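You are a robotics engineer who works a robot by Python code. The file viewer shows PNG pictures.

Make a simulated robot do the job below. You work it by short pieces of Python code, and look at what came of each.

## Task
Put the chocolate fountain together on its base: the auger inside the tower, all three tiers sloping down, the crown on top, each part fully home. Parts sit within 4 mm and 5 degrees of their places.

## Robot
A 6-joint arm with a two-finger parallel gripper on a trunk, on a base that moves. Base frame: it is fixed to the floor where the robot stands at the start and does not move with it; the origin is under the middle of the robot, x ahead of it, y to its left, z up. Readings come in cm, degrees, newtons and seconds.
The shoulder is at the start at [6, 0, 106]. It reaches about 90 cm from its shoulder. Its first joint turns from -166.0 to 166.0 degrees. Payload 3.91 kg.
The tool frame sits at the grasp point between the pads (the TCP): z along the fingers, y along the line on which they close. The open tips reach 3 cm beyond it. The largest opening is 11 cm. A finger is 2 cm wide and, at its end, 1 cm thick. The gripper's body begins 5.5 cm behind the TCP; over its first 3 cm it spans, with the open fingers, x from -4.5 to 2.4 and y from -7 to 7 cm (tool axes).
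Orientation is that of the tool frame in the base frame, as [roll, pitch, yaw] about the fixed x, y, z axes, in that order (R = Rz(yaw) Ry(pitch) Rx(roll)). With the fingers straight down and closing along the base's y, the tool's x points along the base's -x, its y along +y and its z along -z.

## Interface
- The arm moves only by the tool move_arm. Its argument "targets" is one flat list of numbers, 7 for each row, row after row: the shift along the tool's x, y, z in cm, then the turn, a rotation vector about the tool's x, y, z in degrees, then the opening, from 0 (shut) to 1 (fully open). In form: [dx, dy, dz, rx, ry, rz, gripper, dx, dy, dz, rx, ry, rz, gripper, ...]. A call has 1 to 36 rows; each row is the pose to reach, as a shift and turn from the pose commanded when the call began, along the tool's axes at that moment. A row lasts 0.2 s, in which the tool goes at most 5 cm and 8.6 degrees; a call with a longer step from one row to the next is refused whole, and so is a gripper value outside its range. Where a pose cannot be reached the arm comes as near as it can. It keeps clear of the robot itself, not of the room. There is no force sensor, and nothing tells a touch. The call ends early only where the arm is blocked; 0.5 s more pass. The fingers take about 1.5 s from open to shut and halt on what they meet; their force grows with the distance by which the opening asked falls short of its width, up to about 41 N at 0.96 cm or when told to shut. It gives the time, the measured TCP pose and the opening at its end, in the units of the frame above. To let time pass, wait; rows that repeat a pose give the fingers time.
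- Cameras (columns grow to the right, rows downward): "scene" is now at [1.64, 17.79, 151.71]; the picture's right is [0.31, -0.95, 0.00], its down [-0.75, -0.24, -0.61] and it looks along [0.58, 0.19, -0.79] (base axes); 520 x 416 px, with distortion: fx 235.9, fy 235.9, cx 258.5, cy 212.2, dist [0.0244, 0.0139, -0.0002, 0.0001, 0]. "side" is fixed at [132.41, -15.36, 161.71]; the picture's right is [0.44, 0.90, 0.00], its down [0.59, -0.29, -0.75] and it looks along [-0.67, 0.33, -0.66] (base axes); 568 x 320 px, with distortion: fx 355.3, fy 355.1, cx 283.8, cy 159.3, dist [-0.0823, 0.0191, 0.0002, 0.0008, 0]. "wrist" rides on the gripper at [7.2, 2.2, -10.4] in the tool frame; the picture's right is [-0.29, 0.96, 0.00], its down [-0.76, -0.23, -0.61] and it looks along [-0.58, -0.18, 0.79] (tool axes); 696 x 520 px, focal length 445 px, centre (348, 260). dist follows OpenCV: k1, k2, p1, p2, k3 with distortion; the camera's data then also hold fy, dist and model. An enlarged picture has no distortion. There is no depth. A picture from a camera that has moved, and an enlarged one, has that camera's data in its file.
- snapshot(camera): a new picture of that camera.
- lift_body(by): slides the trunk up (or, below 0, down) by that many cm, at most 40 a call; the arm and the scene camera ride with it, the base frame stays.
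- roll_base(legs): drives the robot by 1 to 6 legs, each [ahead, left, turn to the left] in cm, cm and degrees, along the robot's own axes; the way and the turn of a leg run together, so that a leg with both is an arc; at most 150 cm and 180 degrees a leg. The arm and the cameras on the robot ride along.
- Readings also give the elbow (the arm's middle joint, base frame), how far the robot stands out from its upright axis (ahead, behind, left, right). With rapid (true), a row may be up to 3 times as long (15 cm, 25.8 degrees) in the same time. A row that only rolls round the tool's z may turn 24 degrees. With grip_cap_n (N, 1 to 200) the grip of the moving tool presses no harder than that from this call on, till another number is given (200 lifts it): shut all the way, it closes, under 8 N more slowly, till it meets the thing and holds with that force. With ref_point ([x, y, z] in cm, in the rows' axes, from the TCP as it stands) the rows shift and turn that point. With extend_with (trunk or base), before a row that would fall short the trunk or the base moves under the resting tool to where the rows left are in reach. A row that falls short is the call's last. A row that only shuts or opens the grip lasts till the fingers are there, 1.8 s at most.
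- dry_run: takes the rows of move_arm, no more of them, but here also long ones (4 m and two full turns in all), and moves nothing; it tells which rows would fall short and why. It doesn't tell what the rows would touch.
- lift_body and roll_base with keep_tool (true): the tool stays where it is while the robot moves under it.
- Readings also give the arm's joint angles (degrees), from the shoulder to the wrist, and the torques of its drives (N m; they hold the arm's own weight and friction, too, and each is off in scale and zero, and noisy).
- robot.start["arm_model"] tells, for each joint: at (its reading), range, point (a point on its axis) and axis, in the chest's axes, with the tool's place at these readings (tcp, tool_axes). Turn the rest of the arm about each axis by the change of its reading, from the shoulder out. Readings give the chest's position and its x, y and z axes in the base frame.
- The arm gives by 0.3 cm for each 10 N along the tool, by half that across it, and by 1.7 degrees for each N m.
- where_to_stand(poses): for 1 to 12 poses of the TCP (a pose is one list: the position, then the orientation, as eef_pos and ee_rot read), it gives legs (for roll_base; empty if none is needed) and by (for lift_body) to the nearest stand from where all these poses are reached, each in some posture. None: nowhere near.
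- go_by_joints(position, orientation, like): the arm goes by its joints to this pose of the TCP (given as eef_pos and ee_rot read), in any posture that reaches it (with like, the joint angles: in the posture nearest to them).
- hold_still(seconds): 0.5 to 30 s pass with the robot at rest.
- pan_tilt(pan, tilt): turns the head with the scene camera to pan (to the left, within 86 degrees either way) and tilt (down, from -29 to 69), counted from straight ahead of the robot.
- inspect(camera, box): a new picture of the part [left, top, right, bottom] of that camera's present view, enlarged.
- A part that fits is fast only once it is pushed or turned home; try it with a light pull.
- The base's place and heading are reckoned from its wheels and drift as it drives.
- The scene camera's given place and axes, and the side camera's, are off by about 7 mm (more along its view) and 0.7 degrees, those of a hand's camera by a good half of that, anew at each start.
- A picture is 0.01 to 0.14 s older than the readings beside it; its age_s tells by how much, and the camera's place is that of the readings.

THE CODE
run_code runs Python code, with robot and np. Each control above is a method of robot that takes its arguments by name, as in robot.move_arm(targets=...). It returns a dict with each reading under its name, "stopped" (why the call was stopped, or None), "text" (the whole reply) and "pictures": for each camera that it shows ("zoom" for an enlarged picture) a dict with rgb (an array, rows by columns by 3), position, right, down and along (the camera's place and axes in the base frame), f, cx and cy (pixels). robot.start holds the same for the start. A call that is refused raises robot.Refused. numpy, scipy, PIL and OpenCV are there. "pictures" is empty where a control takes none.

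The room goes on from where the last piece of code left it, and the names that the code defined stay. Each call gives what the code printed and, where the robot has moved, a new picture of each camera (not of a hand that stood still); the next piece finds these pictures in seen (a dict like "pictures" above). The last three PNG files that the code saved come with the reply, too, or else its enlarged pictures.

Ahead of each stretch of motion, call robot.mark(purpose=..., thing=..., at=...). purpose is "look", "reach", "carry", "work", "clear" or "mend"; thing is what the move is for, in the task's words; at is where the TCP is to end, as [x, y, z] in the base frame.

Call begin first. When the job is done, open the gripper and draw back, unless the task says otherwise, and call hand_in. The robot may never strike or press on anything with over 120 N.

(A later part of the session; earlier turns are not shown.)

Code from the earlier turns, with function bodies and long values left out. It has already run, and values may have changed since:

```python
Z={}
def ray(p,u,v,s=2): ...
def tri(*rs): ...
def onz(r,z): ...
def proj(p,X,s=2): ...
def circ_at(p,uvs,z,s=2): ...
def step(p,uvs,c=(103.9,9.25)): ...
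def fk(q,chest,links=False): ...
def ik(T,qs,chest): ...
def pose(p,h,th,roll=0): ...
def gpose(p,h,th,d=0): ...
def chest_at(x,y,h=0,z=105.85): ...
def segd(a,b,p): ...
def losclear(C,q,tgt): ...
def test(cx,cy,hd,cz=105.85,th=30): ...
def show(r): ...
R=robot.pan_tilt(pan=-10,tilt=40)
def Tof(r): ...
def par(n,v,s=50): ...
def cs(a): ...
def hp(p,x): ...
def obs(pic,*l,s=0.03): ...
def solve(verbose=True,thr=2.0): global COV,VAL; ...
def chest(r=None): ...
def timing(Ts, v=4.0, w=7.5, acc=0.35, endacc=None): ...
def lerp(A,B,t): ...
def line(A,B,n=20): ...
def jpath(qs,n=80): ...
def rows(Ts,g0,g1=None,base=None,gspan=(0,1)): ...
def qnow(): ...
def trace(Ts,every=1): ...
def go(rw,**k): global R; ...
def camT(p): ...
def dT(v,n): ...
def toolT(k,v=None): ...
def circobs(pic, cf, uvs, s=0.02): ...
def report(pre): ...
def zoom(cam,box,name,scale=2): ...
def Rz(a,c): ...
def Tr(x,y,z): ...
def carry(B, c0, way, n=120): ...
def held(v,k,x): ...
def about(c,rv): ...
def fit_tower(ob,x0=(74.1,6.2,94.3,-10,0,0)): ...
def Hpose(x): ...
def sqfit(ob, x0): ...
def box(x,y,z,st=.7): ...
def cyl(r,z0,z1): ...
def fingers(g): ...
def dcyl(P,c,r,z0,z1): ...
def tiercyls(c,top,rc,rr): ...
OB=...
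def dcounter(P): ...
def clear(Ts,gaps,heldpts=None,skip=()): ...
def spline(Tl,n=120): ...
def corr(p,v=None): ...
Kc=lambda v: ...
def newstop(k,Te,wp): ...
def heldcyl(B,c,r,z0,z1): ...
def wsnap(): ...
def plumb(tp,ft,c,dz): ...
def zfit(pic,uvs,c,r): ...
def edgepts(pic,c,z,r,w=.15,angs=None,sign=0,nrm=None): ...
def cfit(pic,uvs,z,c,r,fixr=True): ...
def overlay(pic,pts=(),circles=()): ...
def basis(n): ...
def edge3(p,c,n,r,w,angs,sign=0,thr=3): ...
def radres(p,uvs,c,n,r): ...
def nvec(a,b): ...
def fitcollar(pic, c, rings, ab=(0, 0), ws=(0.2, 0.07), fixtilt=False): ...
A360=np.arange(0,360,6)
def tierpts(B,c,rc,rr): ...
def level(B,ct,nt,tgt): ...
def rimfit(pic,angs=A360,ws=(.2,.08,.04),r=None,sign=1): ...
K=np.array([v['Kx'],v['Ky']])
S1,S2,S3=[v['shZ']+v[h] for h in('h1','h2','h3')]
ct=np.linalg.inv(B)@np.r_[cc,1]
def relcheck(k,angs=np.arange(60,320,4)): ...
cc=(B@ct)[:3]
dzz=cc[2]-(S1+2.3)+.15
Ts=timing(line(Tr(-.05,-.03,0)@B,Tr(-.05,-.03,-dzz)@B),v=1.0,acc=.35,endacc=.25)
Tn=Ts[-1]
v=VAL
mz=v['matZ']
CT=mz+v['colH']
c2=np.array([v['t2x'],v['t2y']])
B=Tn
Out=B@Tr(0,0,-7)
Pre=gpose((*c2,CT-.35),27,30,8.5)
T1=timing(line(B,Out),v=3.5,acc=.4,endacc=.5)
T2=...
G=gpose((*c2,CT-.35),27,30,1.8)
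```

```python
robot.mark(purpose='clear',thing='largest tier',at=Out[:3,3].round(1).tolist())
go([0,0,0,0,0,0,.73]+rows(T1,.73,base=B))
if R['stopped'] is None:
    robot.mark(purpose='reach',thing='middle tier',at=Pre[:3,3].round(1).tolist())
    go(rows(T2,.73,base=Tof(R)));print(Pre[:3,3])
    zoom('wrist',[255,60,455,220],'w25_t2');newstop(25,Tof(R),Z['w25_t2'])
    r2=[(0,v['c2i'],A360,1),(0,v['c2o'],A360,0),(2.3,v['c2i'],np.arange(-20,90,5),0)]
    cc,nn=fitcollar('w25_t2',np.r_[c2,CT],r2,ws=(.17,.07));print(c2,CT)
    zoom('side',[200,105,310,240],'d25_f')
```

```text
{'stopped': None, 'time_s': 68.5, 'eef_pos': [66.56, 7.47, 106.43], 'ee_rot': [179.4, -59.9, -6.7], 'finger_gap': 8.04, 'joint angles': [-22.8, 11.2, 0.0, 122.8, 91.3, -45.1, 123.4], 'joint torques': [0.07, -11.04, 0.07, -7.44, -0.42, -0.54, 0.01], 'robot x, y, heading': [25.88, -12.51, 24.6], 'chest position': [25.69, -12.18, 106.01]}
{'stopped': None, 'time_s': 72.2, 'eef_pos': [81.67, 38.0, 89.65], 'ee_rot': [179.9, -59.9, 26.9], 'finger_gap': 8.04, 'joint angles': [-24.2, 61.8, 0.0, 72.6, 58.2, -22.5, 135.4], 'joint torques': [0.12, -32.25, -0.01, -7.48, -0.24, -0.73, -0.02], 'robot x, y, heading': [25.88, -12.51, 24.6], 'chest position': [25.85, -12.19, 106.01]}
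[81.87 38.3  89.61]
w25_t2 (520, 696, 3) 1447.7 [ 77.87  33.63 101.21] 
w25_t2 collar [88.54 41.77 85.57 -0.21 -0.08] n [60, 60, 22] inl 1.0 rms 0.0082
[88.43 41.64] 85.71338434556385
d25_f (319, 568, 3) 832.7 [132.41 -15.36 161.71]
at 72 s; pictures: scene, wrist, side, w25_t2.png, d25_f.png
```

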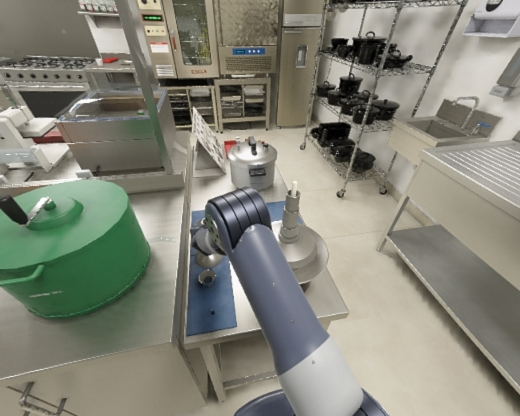

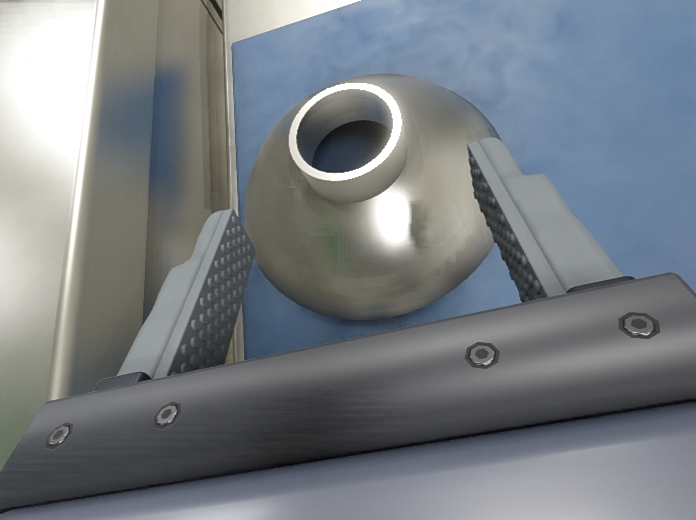

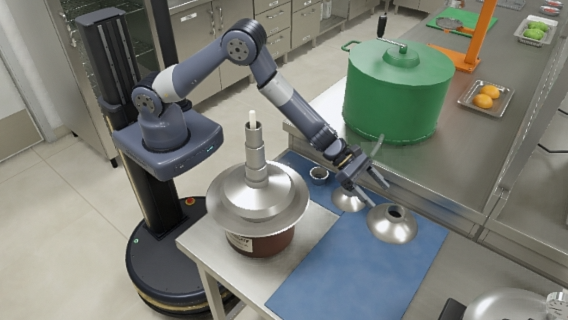

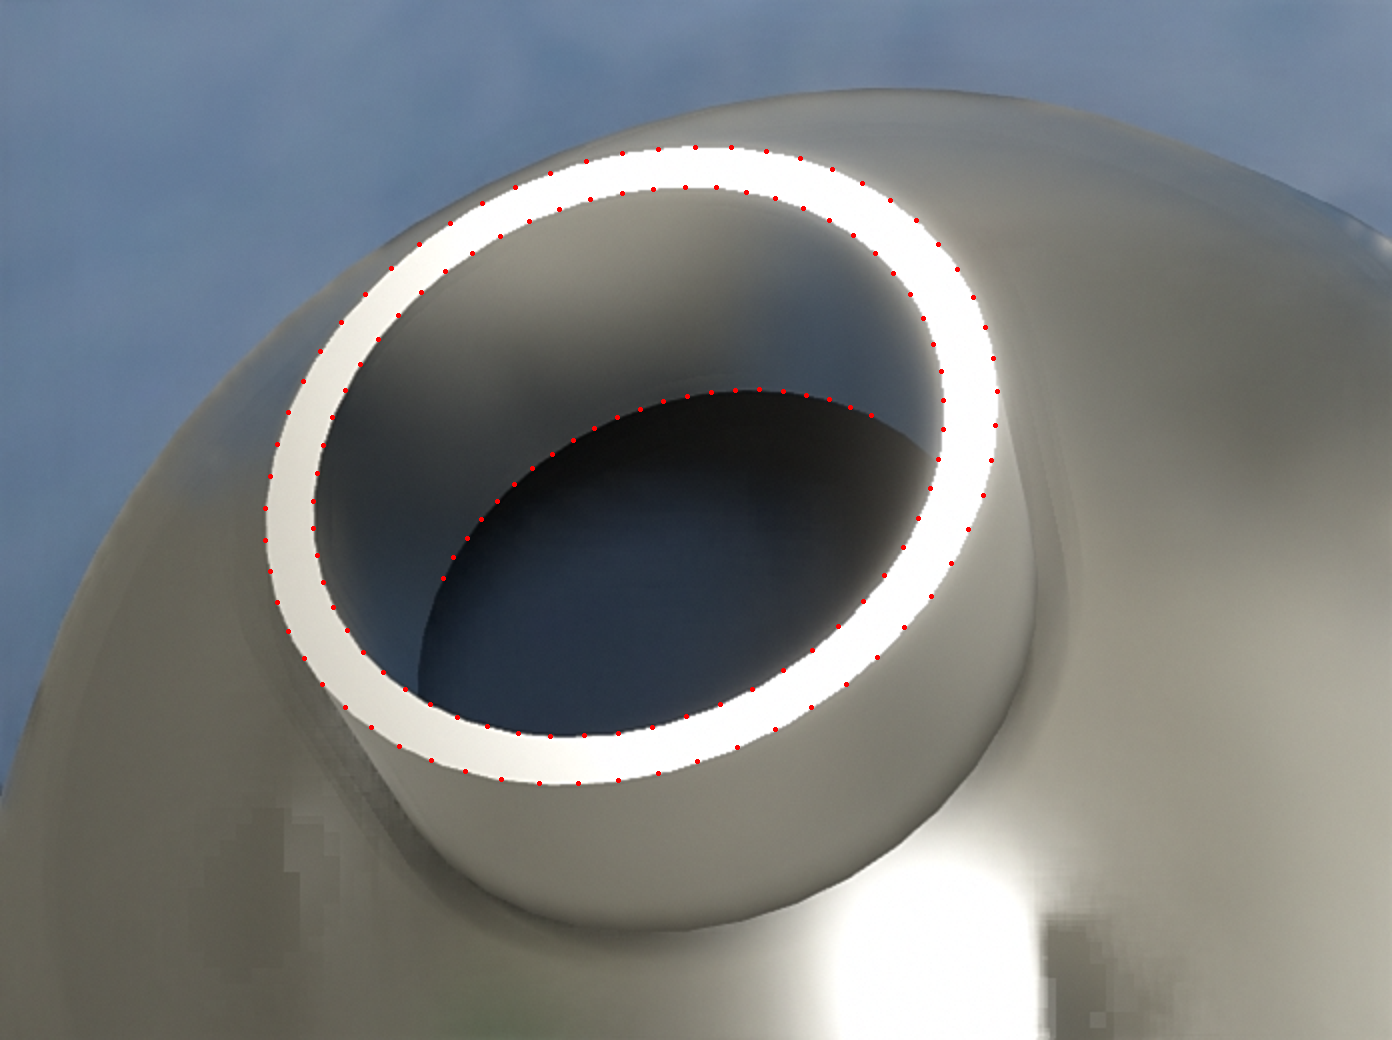

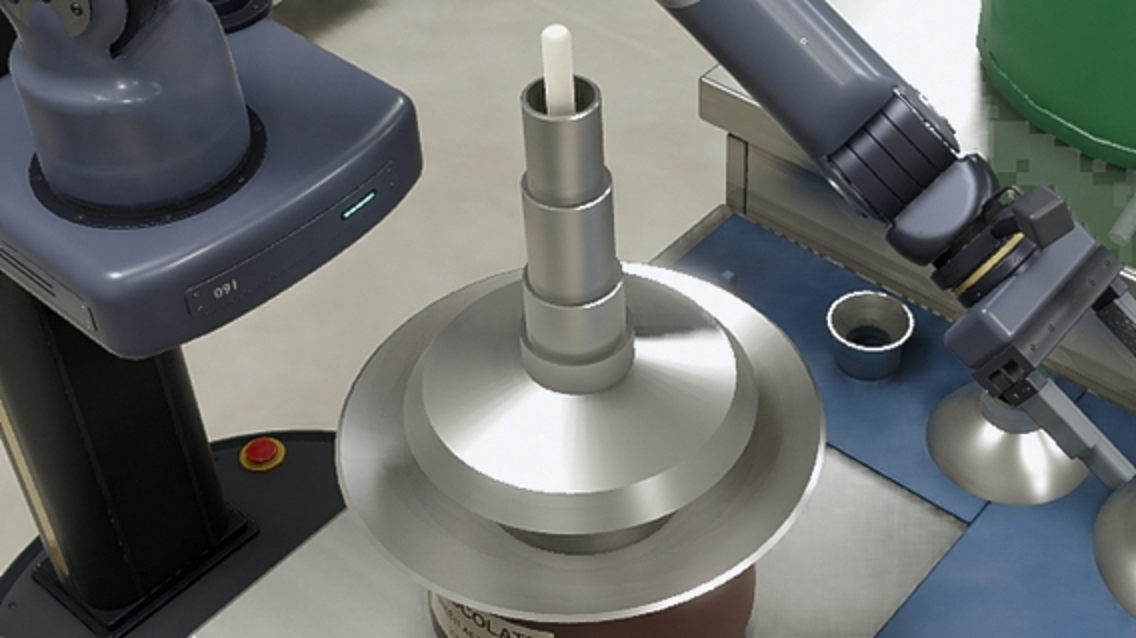

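```python
B=lerp(toolT(25),Pre,.4);G=gpose((88.45,41.69,CT-.35),27,30,1.8)
Ts=timing(line(B,G),v=2.5,acc=.4,endacc=.3)
rw=rows(Ts,.73,.62,base=B);rw+=rw[-7:]; rw+=rw[-7:-1]+[0.0]
robot.mark(purpose='reach',thing='middle tier',at=G[:3,3].round(1).tolist())
go(rw,grip_cap_n=30);print(G[:3,3])
zoom('wrist',[220,100,520,340],'w26_t2');newstop(26,Tof(R),Z['w26_t2'])
cc,nn=fitcollar('w26_t2',np.r_[88.45,41.69,CT],r2,ws=(.17,.07))
B=toolT(26);ct=np.linalg.inv(B)@np.r_[cc,1];nt=B[:3,:3].T@nn;print(ct,nt)
c0=cc[:2];z0=cc[2];tu=-34
Ts=timing(carry(B,c0,[(c0[0],c0[1],3,0),(87,39,102-z0,tu*.25),(83,29,120-z0,tu*.65),(77.5,14,128.5-z0,tu*.95),(K[0]+.2,K[1]+.6,127.5-z0,tu),(K[0],K[1],124.5-z0,tu),(K[0],K[1],121.5-z0,tu)]),v=4.2,w=6,acc=.25,endacc=.2)
trace(Ts);clear(Ts,5.2,tierpts(B,cc,2.24,7.4),skip=('t2',))
rw=rows(Ts,0,base=B);print(robot.dry_run(targets=rw)['text'])
```

```text
{'stopped': None, 'time_s': 75.3, 'eef_pos': [87.06, 40.96, 86.33], 'ee_rot': [179.9, -59.9, 27.3], 'finger_gap': 5.16, 'joint angles': [-22.1, 72.6, 0.0, 55.5, 69.7, -18.1, 121.4], 'joint torques': [0.2, -35.24, -0.18, -8.12, -0.09, -0.45, -0.1], 'robot x, y, heading': [25.88, -12.51, 24.6], 'chest position': [25.86, -12.17, 106.01]}
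[87.06 40.98 86.26]
w26_t2 (520, 696, 3) 965.1 [83.25 36.66 97.71] 
w26_t2 collar [88.46 41.75 85.61 -0.24 -0.09] n [60, 60, 22] inl 0.99 rms 0.0086
[ 0.21 -0.01  1.72  1.  ] [ 0.86  0.   -0.51]
0 [87.1 41.  87. ] [-22.  72.  56.  71. -18. 120.] 0.0 wr [71. 33. 97.] cam [83. 37. 98.] fa 20.3
1 [87.1 41.  88.8] [-22.  70.  57.  75. -18. 116.] 0.0 wr [71. 33. 99.] cam [ 83.  37. 100.] fa 20.3
2 [87.  40.9 91.6] [-22.  67.  58.  82. -18. 109.] 0.0 wr [ 71.  33. 102.] cam [ 83.  37. 103.] fa 20.4
3 [86.6 40.3 95.3] [-23.  62.  59.  92. -20.  99.] 0.0 wr [ 70.  33. 106.] cam [ 83.  36. 107.] fa 20.8
4 [86.  39.4 99.3] [-23.  57.  61. 101. -23.  92.] 0.0 wr [ 70.  33. 110.] cam [ 82.  35. 111.] fa 21.3
5 [ 85.4  38.3 103.3] [-24.  53.  62. 108. -27.  86.] 0.0 wr [ 69.  33. 114.] cam [ 81.  35. 115.] fa 21.7
6 [ 84.8  37.  107.2] [-24.  48.  63. 113. -31.  81.] 0.0 wr [ 68.  32. 117.] cam [ 80.  33. 119.] fa 22.2
7 [ 84.   35.3 110.9] [-24.  44.  64. 117. -35.  78.] 0.0 wr [ 67.  31. 121.] cam [ 79.  32. 122.] fa 22.7
8 [ 83.3  33.4 114.5] [-24.  40.  65. 121. -39.  75.] 0.0 wr [ 66.  30. 125.] cam [ 78.  30. 126.] fa 23.3
9 [ 82.4  31.2 117.9] [-24.  35.  66. 123. -43.  72.] 0.0 wr [ 65.  29. 128.] cam [ 77.  28. 129.] fa 24.0
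10 [ 81.3  28.6 120.9] [-24.  31.  67. 124. -47.  71.] 0.0 wr [ 64.  27. 131.] cam [ 76.  26. 132.] fa 24.7
11 [ 80.2  25.7 123.6] [-23.  26.  69. 126. -50.  69.] 0.0 wr [ 62.  25. 134.] cam [ 75.  23. 135.] fa 25.3
12 [ 79.1  22.5 126. ] [-22.  22.  71. 127. -53.  68.] 0.0 wr [ 61.  23. 136.] cam [ 74.  20. 137.] fa 25.8
13 [ 77.8  19.1 128. ] [-21.  17.  74. 127. -55.  67.] 0.0 wr [ 60.  20. 138.] cam [ 72.  17. 139.] fa 26.1
14 [ 76.4  15.4 129.1] [-19.  12.  78. 128. -55.  66.] 0.0 wr [ 59.  17. 139.] cam [ 71.  14. 141.] fa 26.2
15 [ 74.8  11.5 129.1] [-17.   6.  84. 128. -54.  66.] 0.0 wr [ 57.  13. 139.] cam [ 69.  10. 141.] fa 26.0
16 [ 73.2   8.  128.6] [-14.   1.  90. 128. -52.  65.] 0.0 wr [ 56.  10. 139.] cam [ 68.   6. 140.] fa 26.0
17 [ 72.6   6.5 126.4] [-13.  -1.  95. 127. -49.  68.] 0.0 wr [ 55.   9. 137.] cam [ 67.   5. 138.] fa 24.9
18 [ 72.5   6.4 124.2] [-13.  -0.  99. 124. -47.  72.] 0.0 wr [ 55.   9. 134.] cam [ 67.   5. 136.] fa 23.5
19 [ 72.5   6.4 122.8] [-13.   1. 100. 122. -45.  75.] 0.0 wr [ 55.   9. 133.] cam [ 67.   5. 134.] fa 22.8
20 [ 72.5   6.4 122.2] [-13.   1. 101. 121. -45.  76.] 0.0 wr [ 55.   9. 132.] cam [ 67.   5. 134.] fa 22.5
{('body', 't3'): (2.2, 0), ('body', 'counter'): (3.5, 0), ('held', 't3'): (2.2, 0), ('held', 'table'): (0.5, 0), ('held', 'counter'): (1.8, 1), ('held', 'auger'): (1.5, 19), ('fing', 'auger'): (1.9, 20), ('fing', 'tower'): (2.9, 20), ('held', 'tower'): (2.2, 20)}
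every row is in reach
at 75 s; pictures: scene, wrist, side, w26_t2.png
```

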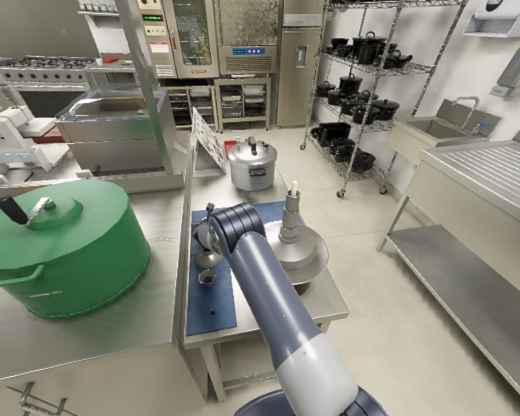

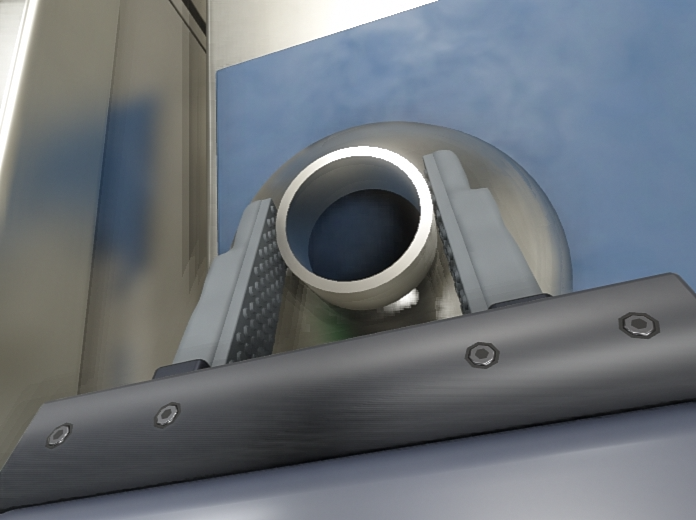

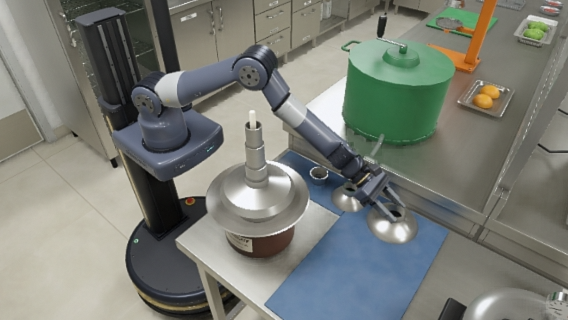

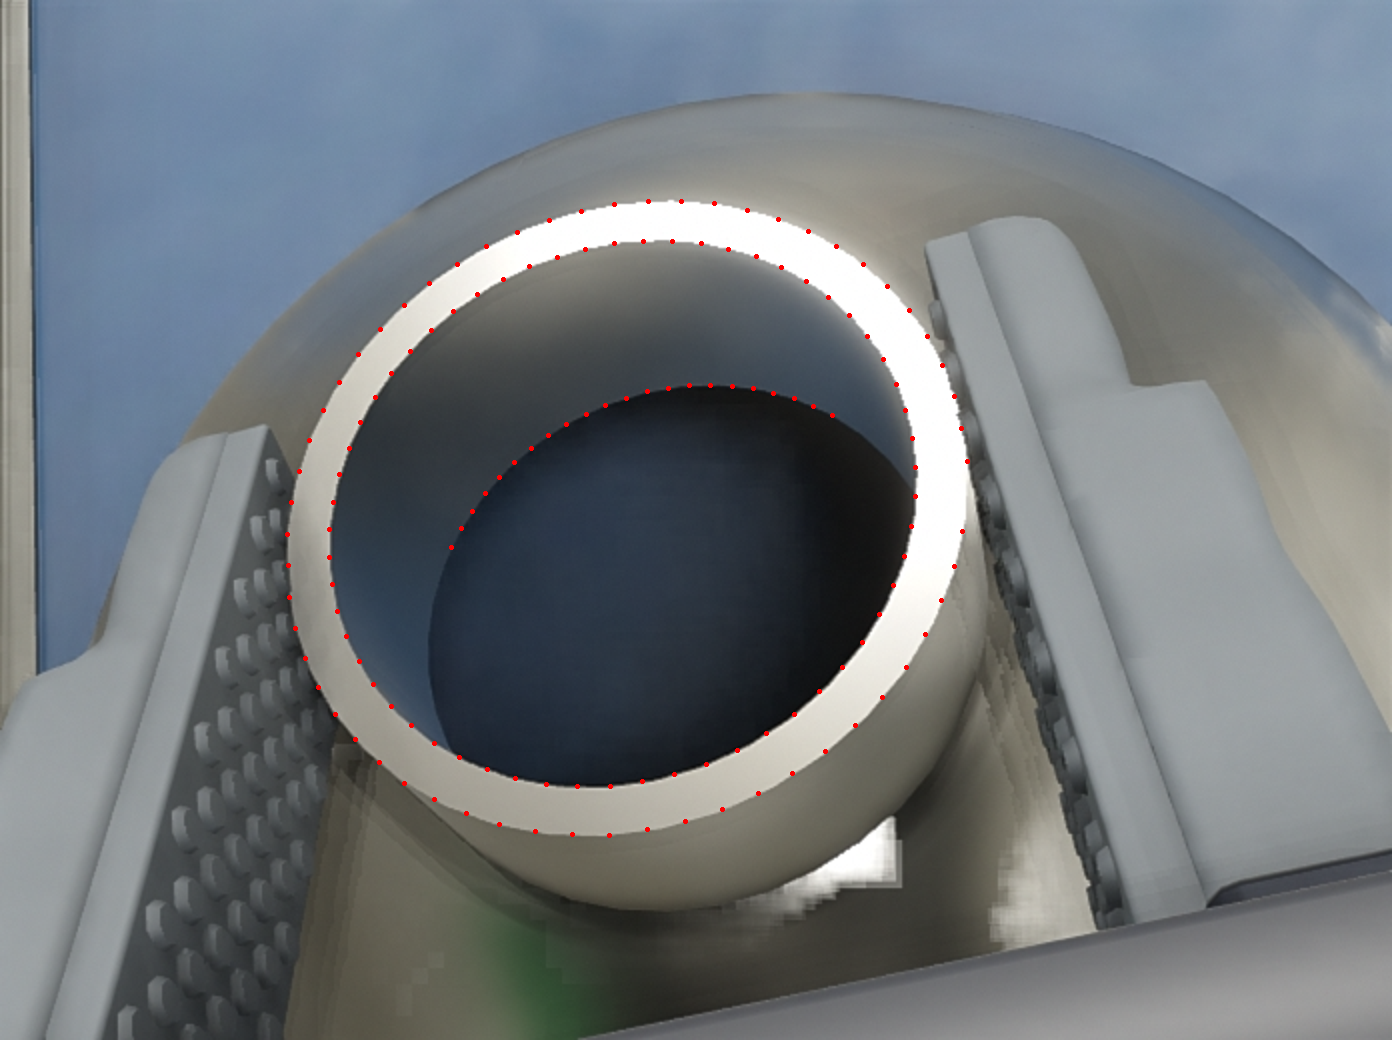

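```python
robot.mark(purpose='carry',thing='middle tier',at=Ts[-1][:3,3].round(1).tolist())
go(rw);Tn=Ts[-1];print(Tn[:3,3])
zoom('wrist',[220,100,520,340],'w27_t2');newstop(27,Tof(R),Z['w27_t2'])
r2=[(0,2.24,A360,1),(0,2.595,A360,0),(2.3,2.24,np.arange(-40,90,5),0)]
B=toolT(27);cc,nn=fitcollar('w27_t2',(B@ct)[:3],r2,ws=(.15,.07));print(np.linalg.inv(B)@np.r_[cc,1],B[:3,:3].T@nn)
print(proj(corr(Z['w27_t2']),[74.06,6.21,120.6]))
```

```text
{'stopped': None, 'time_s': 80.6, 'eef_pos': [72.67, 6.33, 122.1], 'ee_rot': [-179.5, -59.7, -7.3], 'finger_gap': 5.16, 'joint angles': [-12.6, 1.1, 0.0, 101.0, 121.2, -44.5, 75.9], 'joint torques': [0.35, -10.72, 0.06, -11.15, -0.69, 0.34, 0.01], 'robot x, y, heading': [25.88, -12.51, 24.6], 'chest position': [25.82, -12.19, 106.01]}
[ 72.53   6.41 122.18]
w27_t2 (520, 696, 3) 965.1 [ 66.98   4.8  133.63] 
w27_t2 collar [ 74.16   6.18 121.5   -0.03  -0.35] n [56, 58, 25] inl 0.99 rms 0.0062
[ 0.25 -0.    1.66  1.  ] [ 0.86  0.   -0.5 ]
[[639.82 560.75]]
at 81 s; pictures: scene, wrist, side, w27_t2.png
```

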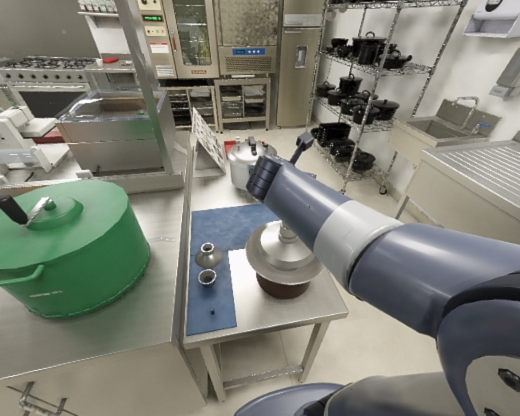

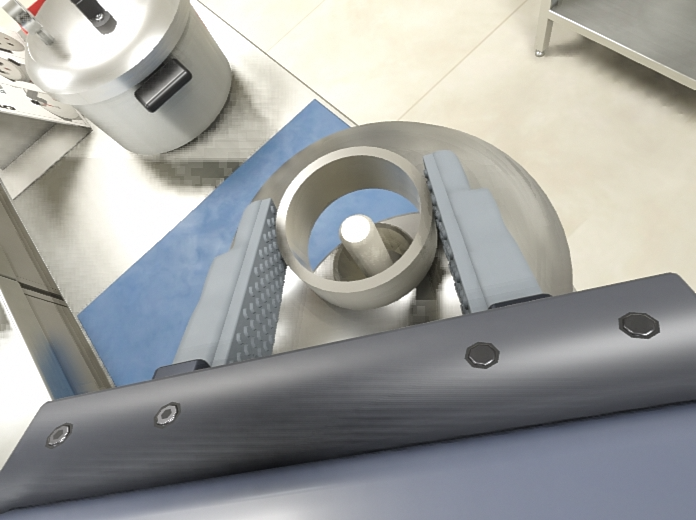

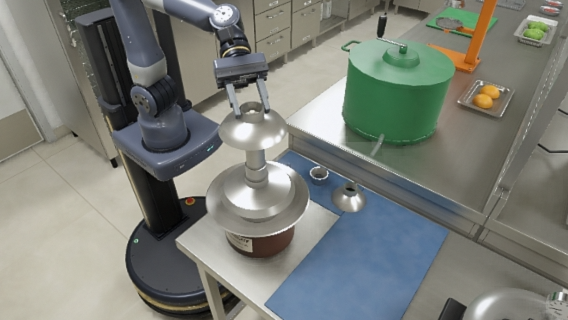

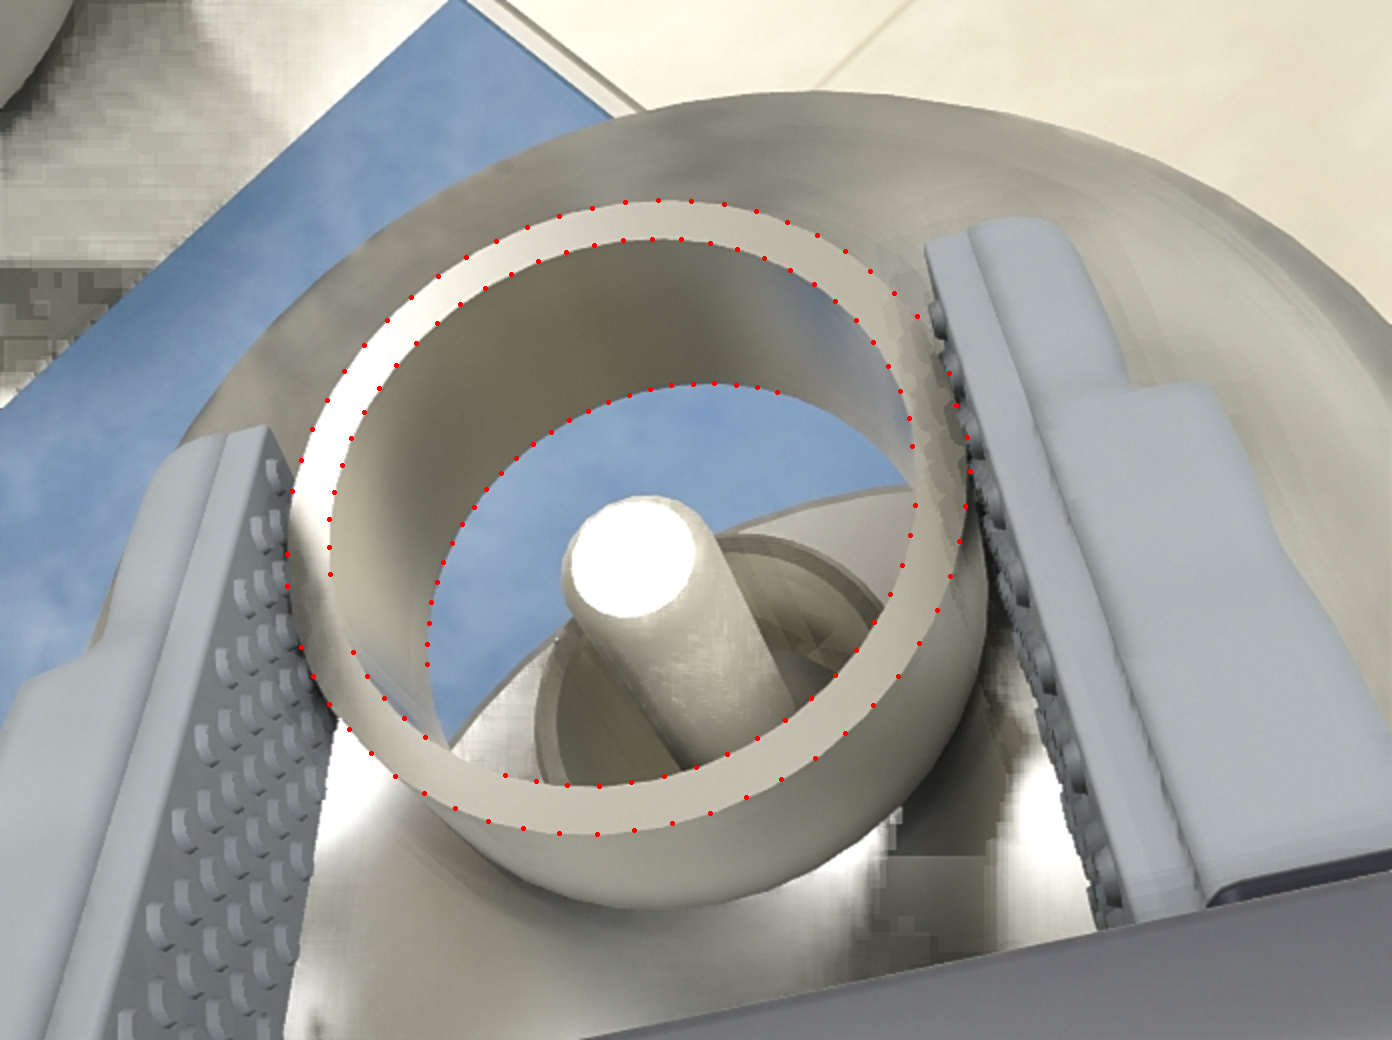

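```python
ct=np.linalg.inv(B)@np.r_[cc,1];nt=B[:3,:3].T@nn
Tn=level(B,ct,nt,(*K,S3+2.3+.4))
Ts=timing(line(Tr(*(K-cc[:2]),0)@B,Tn),v=1.6,acc=.3,endacc=.2);Ts.append(Ts[-1])
robot.mark(purpose='carry',thing='middle tier',at=level(B,ct,nt,(*K,S2+2.3))[:3,3].round(1).tolist())
go(rows(Ts,0,base=B));print(Tn[:3,3])
B=relcheck(28,angs=np.arange(0,360,4))
```

```text
{'stopped': None, 'time_s': 82.5, 'eef_pos': [72.55, 6.28, 115.29], 'ee_rot': [179.5, -59.9, -6.5], 'finger_gap': 5.16, 'joint angles': [-12.8, 5.7, 0.0, 109.2, 107.9, -39.6, 93.2], 'joint torques': [0.33, -12.53, 0.1, -10.55, -0.61, -0.03, -0.03], 'robot x, y, heading': [25.88, -12.51, 24.6], 'chest position': [25.83, -12.18, 106.01]}
[ 72.56   6.42 115.42]
w28_t (520, 696, 3) 643.4 [ 66.98   4.81 126.86] 
w28_t rim [ 74.19   6.25 117.04] 71 70 rms 0.0032
collar top [ 74.04   6.09 114.76] tilt [-0.2   0.15] bottom offset [-0.06 -0.15]
at 83 s; pictures: scene, wrist, side, w28_t.png
```

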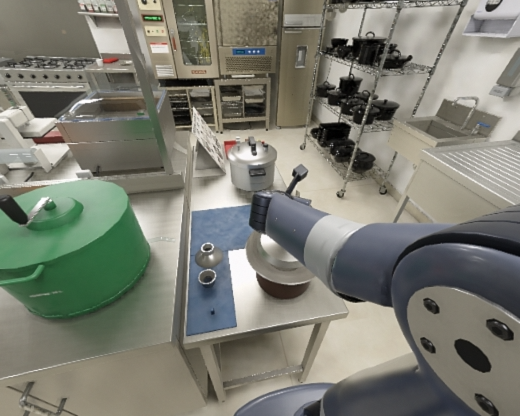

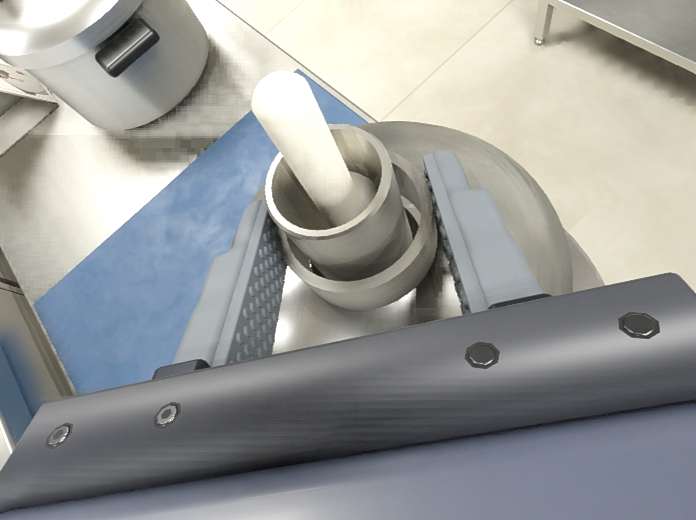

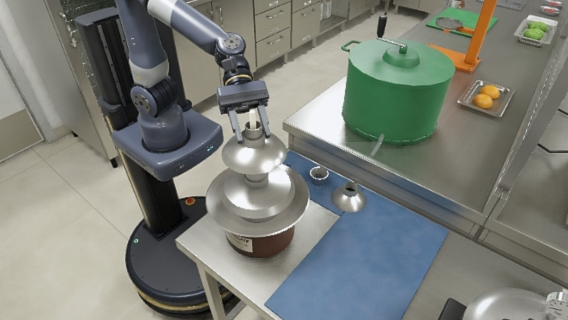

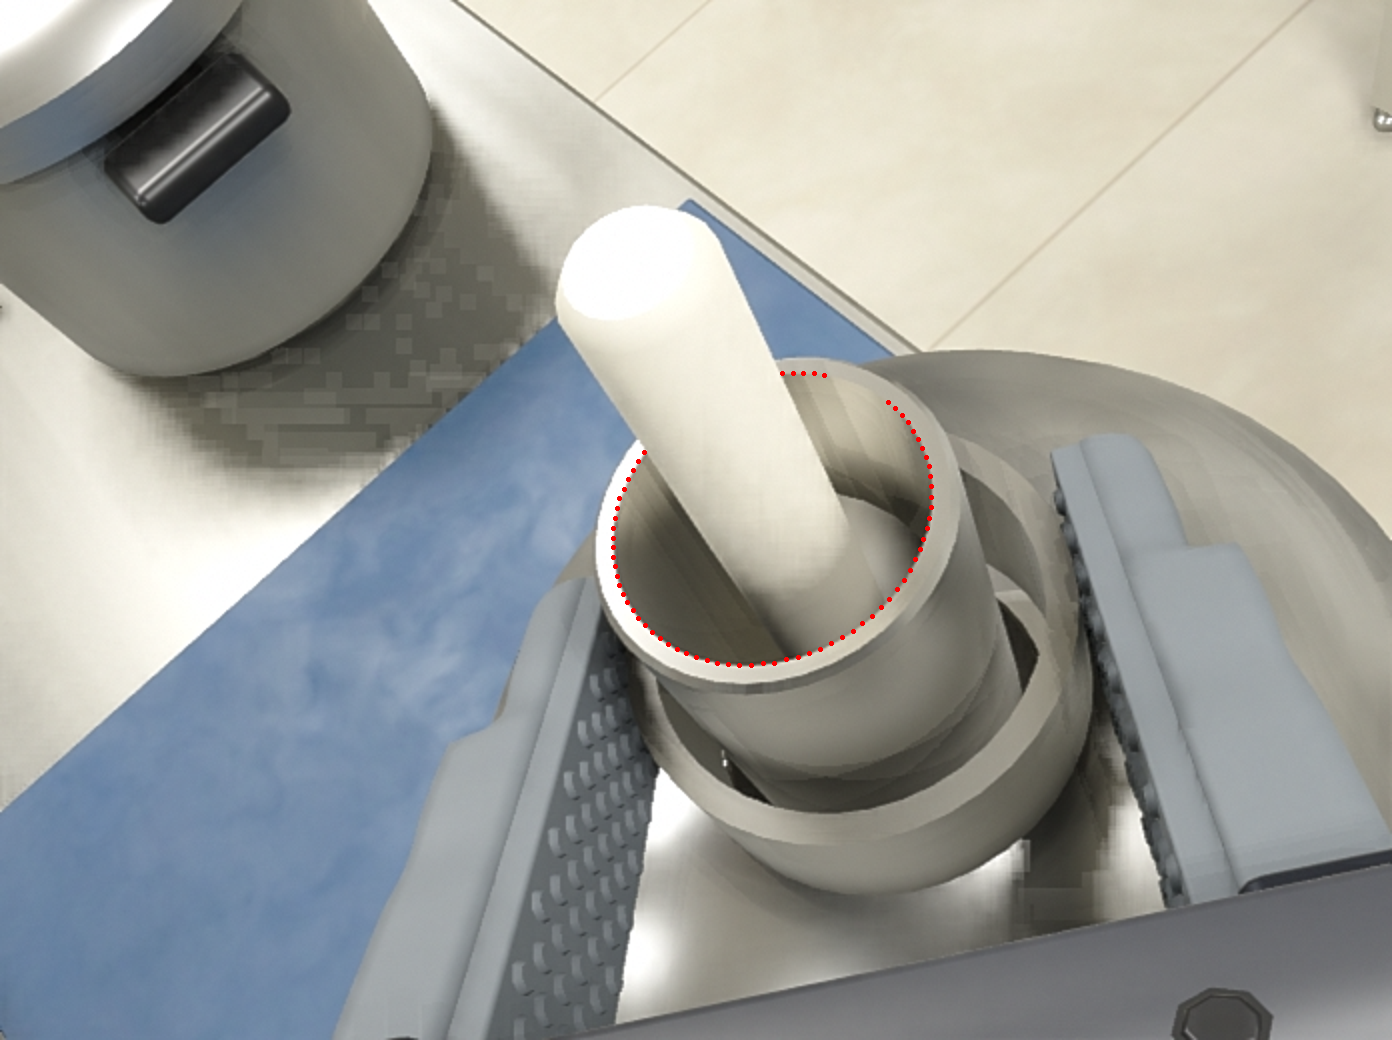

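```python
Ts=[Tr(.03,.12,-z)@B for z in(.05,.12,.25,.45,.7,1.0)]
go(rows(Ts,0,base=B));Tn=Ts[-1];print(Tn[:3,3])
B=relcheck(29,angs=np.arange(0,360,4))
```

```text
{'stopped': None, 'time_s': 84.0, 'eef_pos': [72.53, 6.37, 114.25], 'ee_rot': [179.5, -59.8, -6.5], 'finger_gap': 5.16, 'joint angles': [-13.1, 6.9, 0.0, 110.1, 105.5, -39.2, 96.5], 'joint torques': [0.05, -12.92, 0.0, -10.44, -0.56, -0.22, -0.02], 'robot x, y, heading': [25.88, -12.51, 24.6], 'chest position': [25.84, -12.18, 106.01]}
[ 72.52   6.4  114.38]
w29_t (520, 696, 3) 643.4 [ 66.88   5.05 125.77] 
w29_t rim [ 74.13   6.2  117.07] 69 69 rms 0.0029
collar top [ 74.04   6.31 113.66] tilt [-0.15  0.09] bottom offset [-0.06  0.07]
at 84 s; pictures: scene, wrist, side, w29_t.png
```

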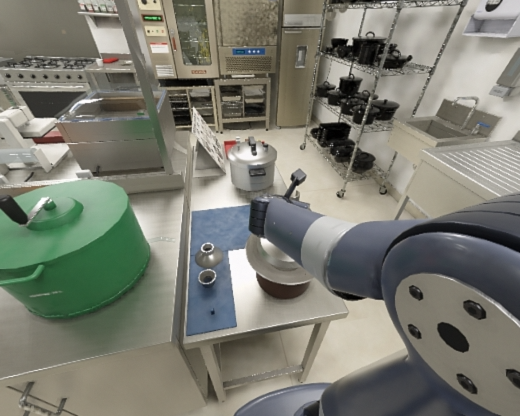

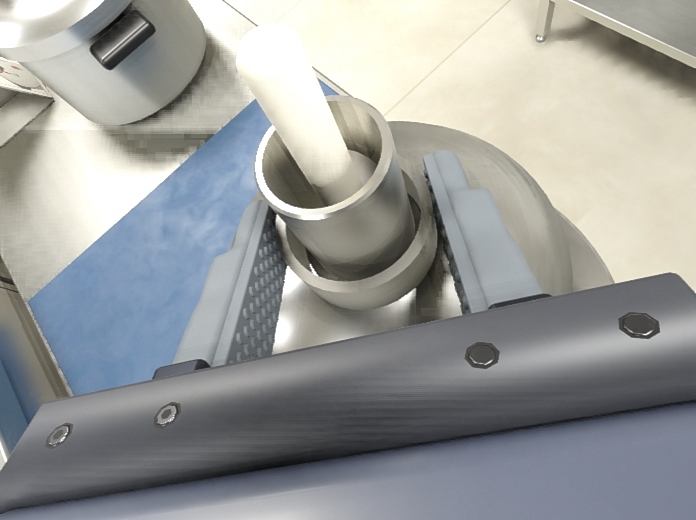

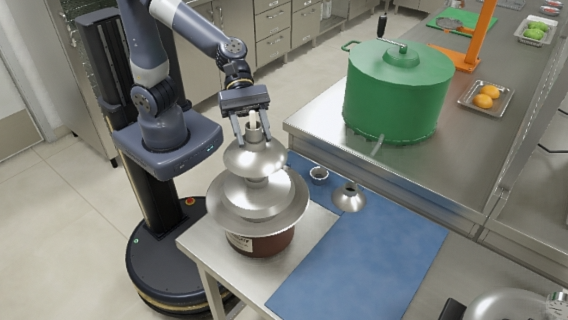

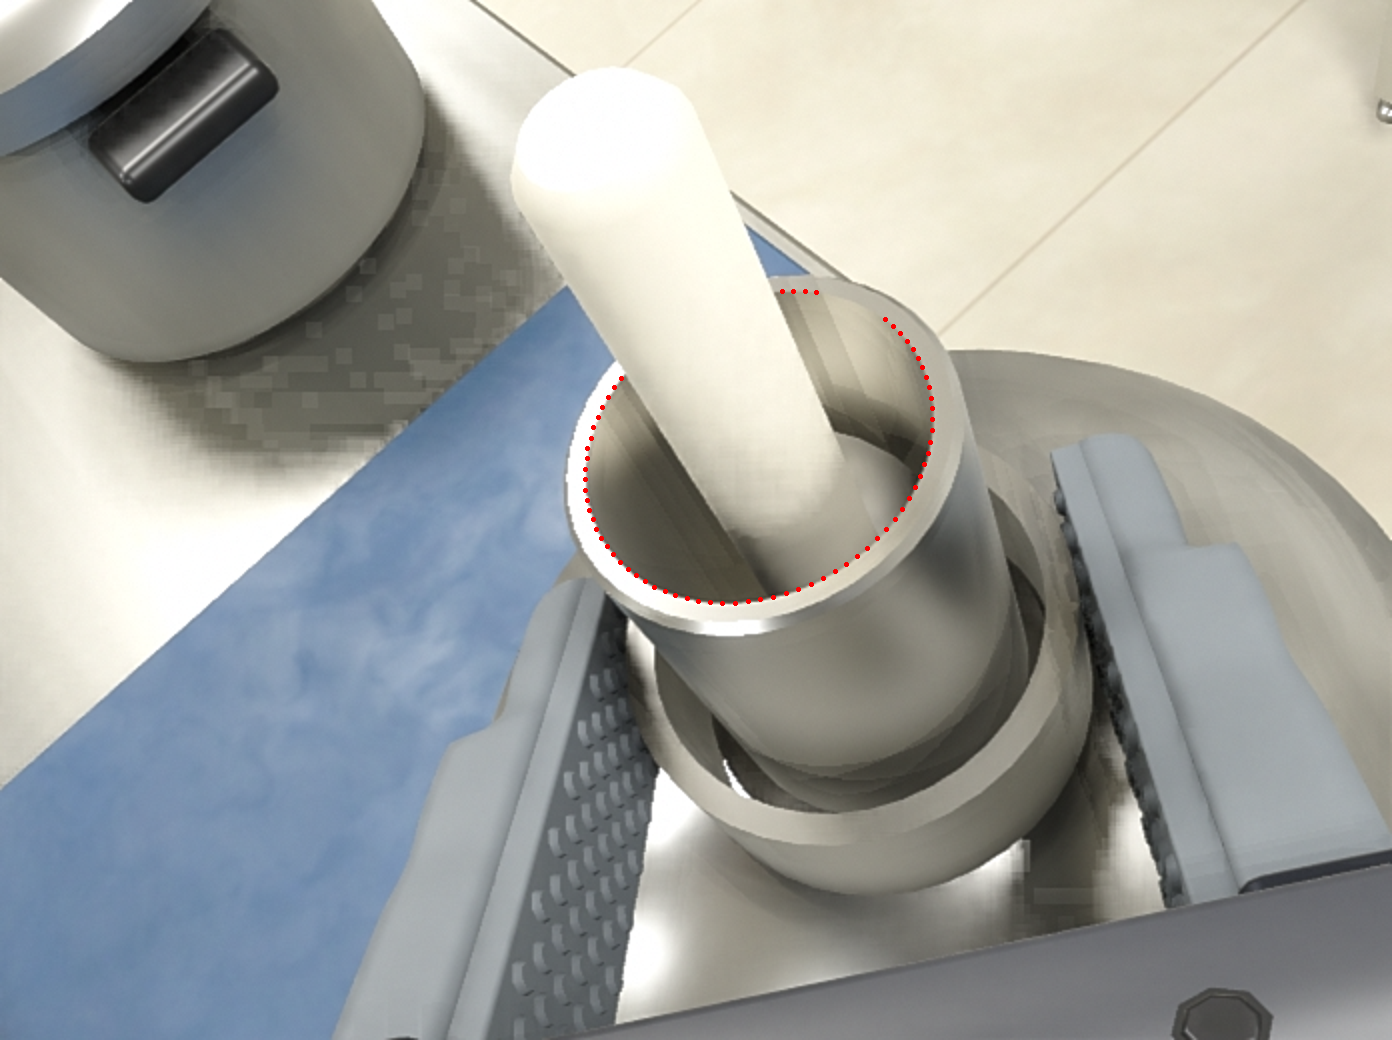

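```python
cc=(B@ct)[:3];dzz=cc[2]-(S2+2.3)+.15
Ts=timing(line(Tr(.03,-.04,0)@B,Tr(.03,-.04,-dzz)@B),v=1.0,acc=.35,endacc=.25)
go(rows(Ts,0,base=B));Tn=Ts[-1];print(Tn[:3,3])
B=relcheck(30);print(S2+2.3)
zoom('side',[215,95,305,190],'d30_hand')
```

```text
{'stopped': None, 'time_s': 86.1, 'eef_pos': [72.48, 6.44, 109.17], 'ee_rot': [179.8, -60.2, -6.6], 'finger_gap': 5.16, 'joint angles': [-12.9, 12.5, 0.0, 114.9, 91.9, -37.5, 113.7], 'joint torques': [0.65, -12.34, -0.05, -7.25, -0.21, -0.46, -0.08], 'robot x, y, heading': [25.88, -12.51, 24.6], 'chest position': [25.84, -12.17, 106.02]}
[ 72.52   6.46 109.06]
w30_t (520, 696, 3) 643.4 [ 66.85   4.84 120.56] 
w30_t rim [ 74.12   6.24 117.09] 27 27 rms 0.0027
collar top [ 74.04   6.2  108.52] tilt [-0.49  0.07] bottom offset [-0.05 -0.04]
108.59320074312527
d30_hand (319, 568, 3) 1187.1 [132.41 -15.36 161.71]
at 86 s; pictures: scene, wrist, side, w30_t.png, d30_hand.png
```

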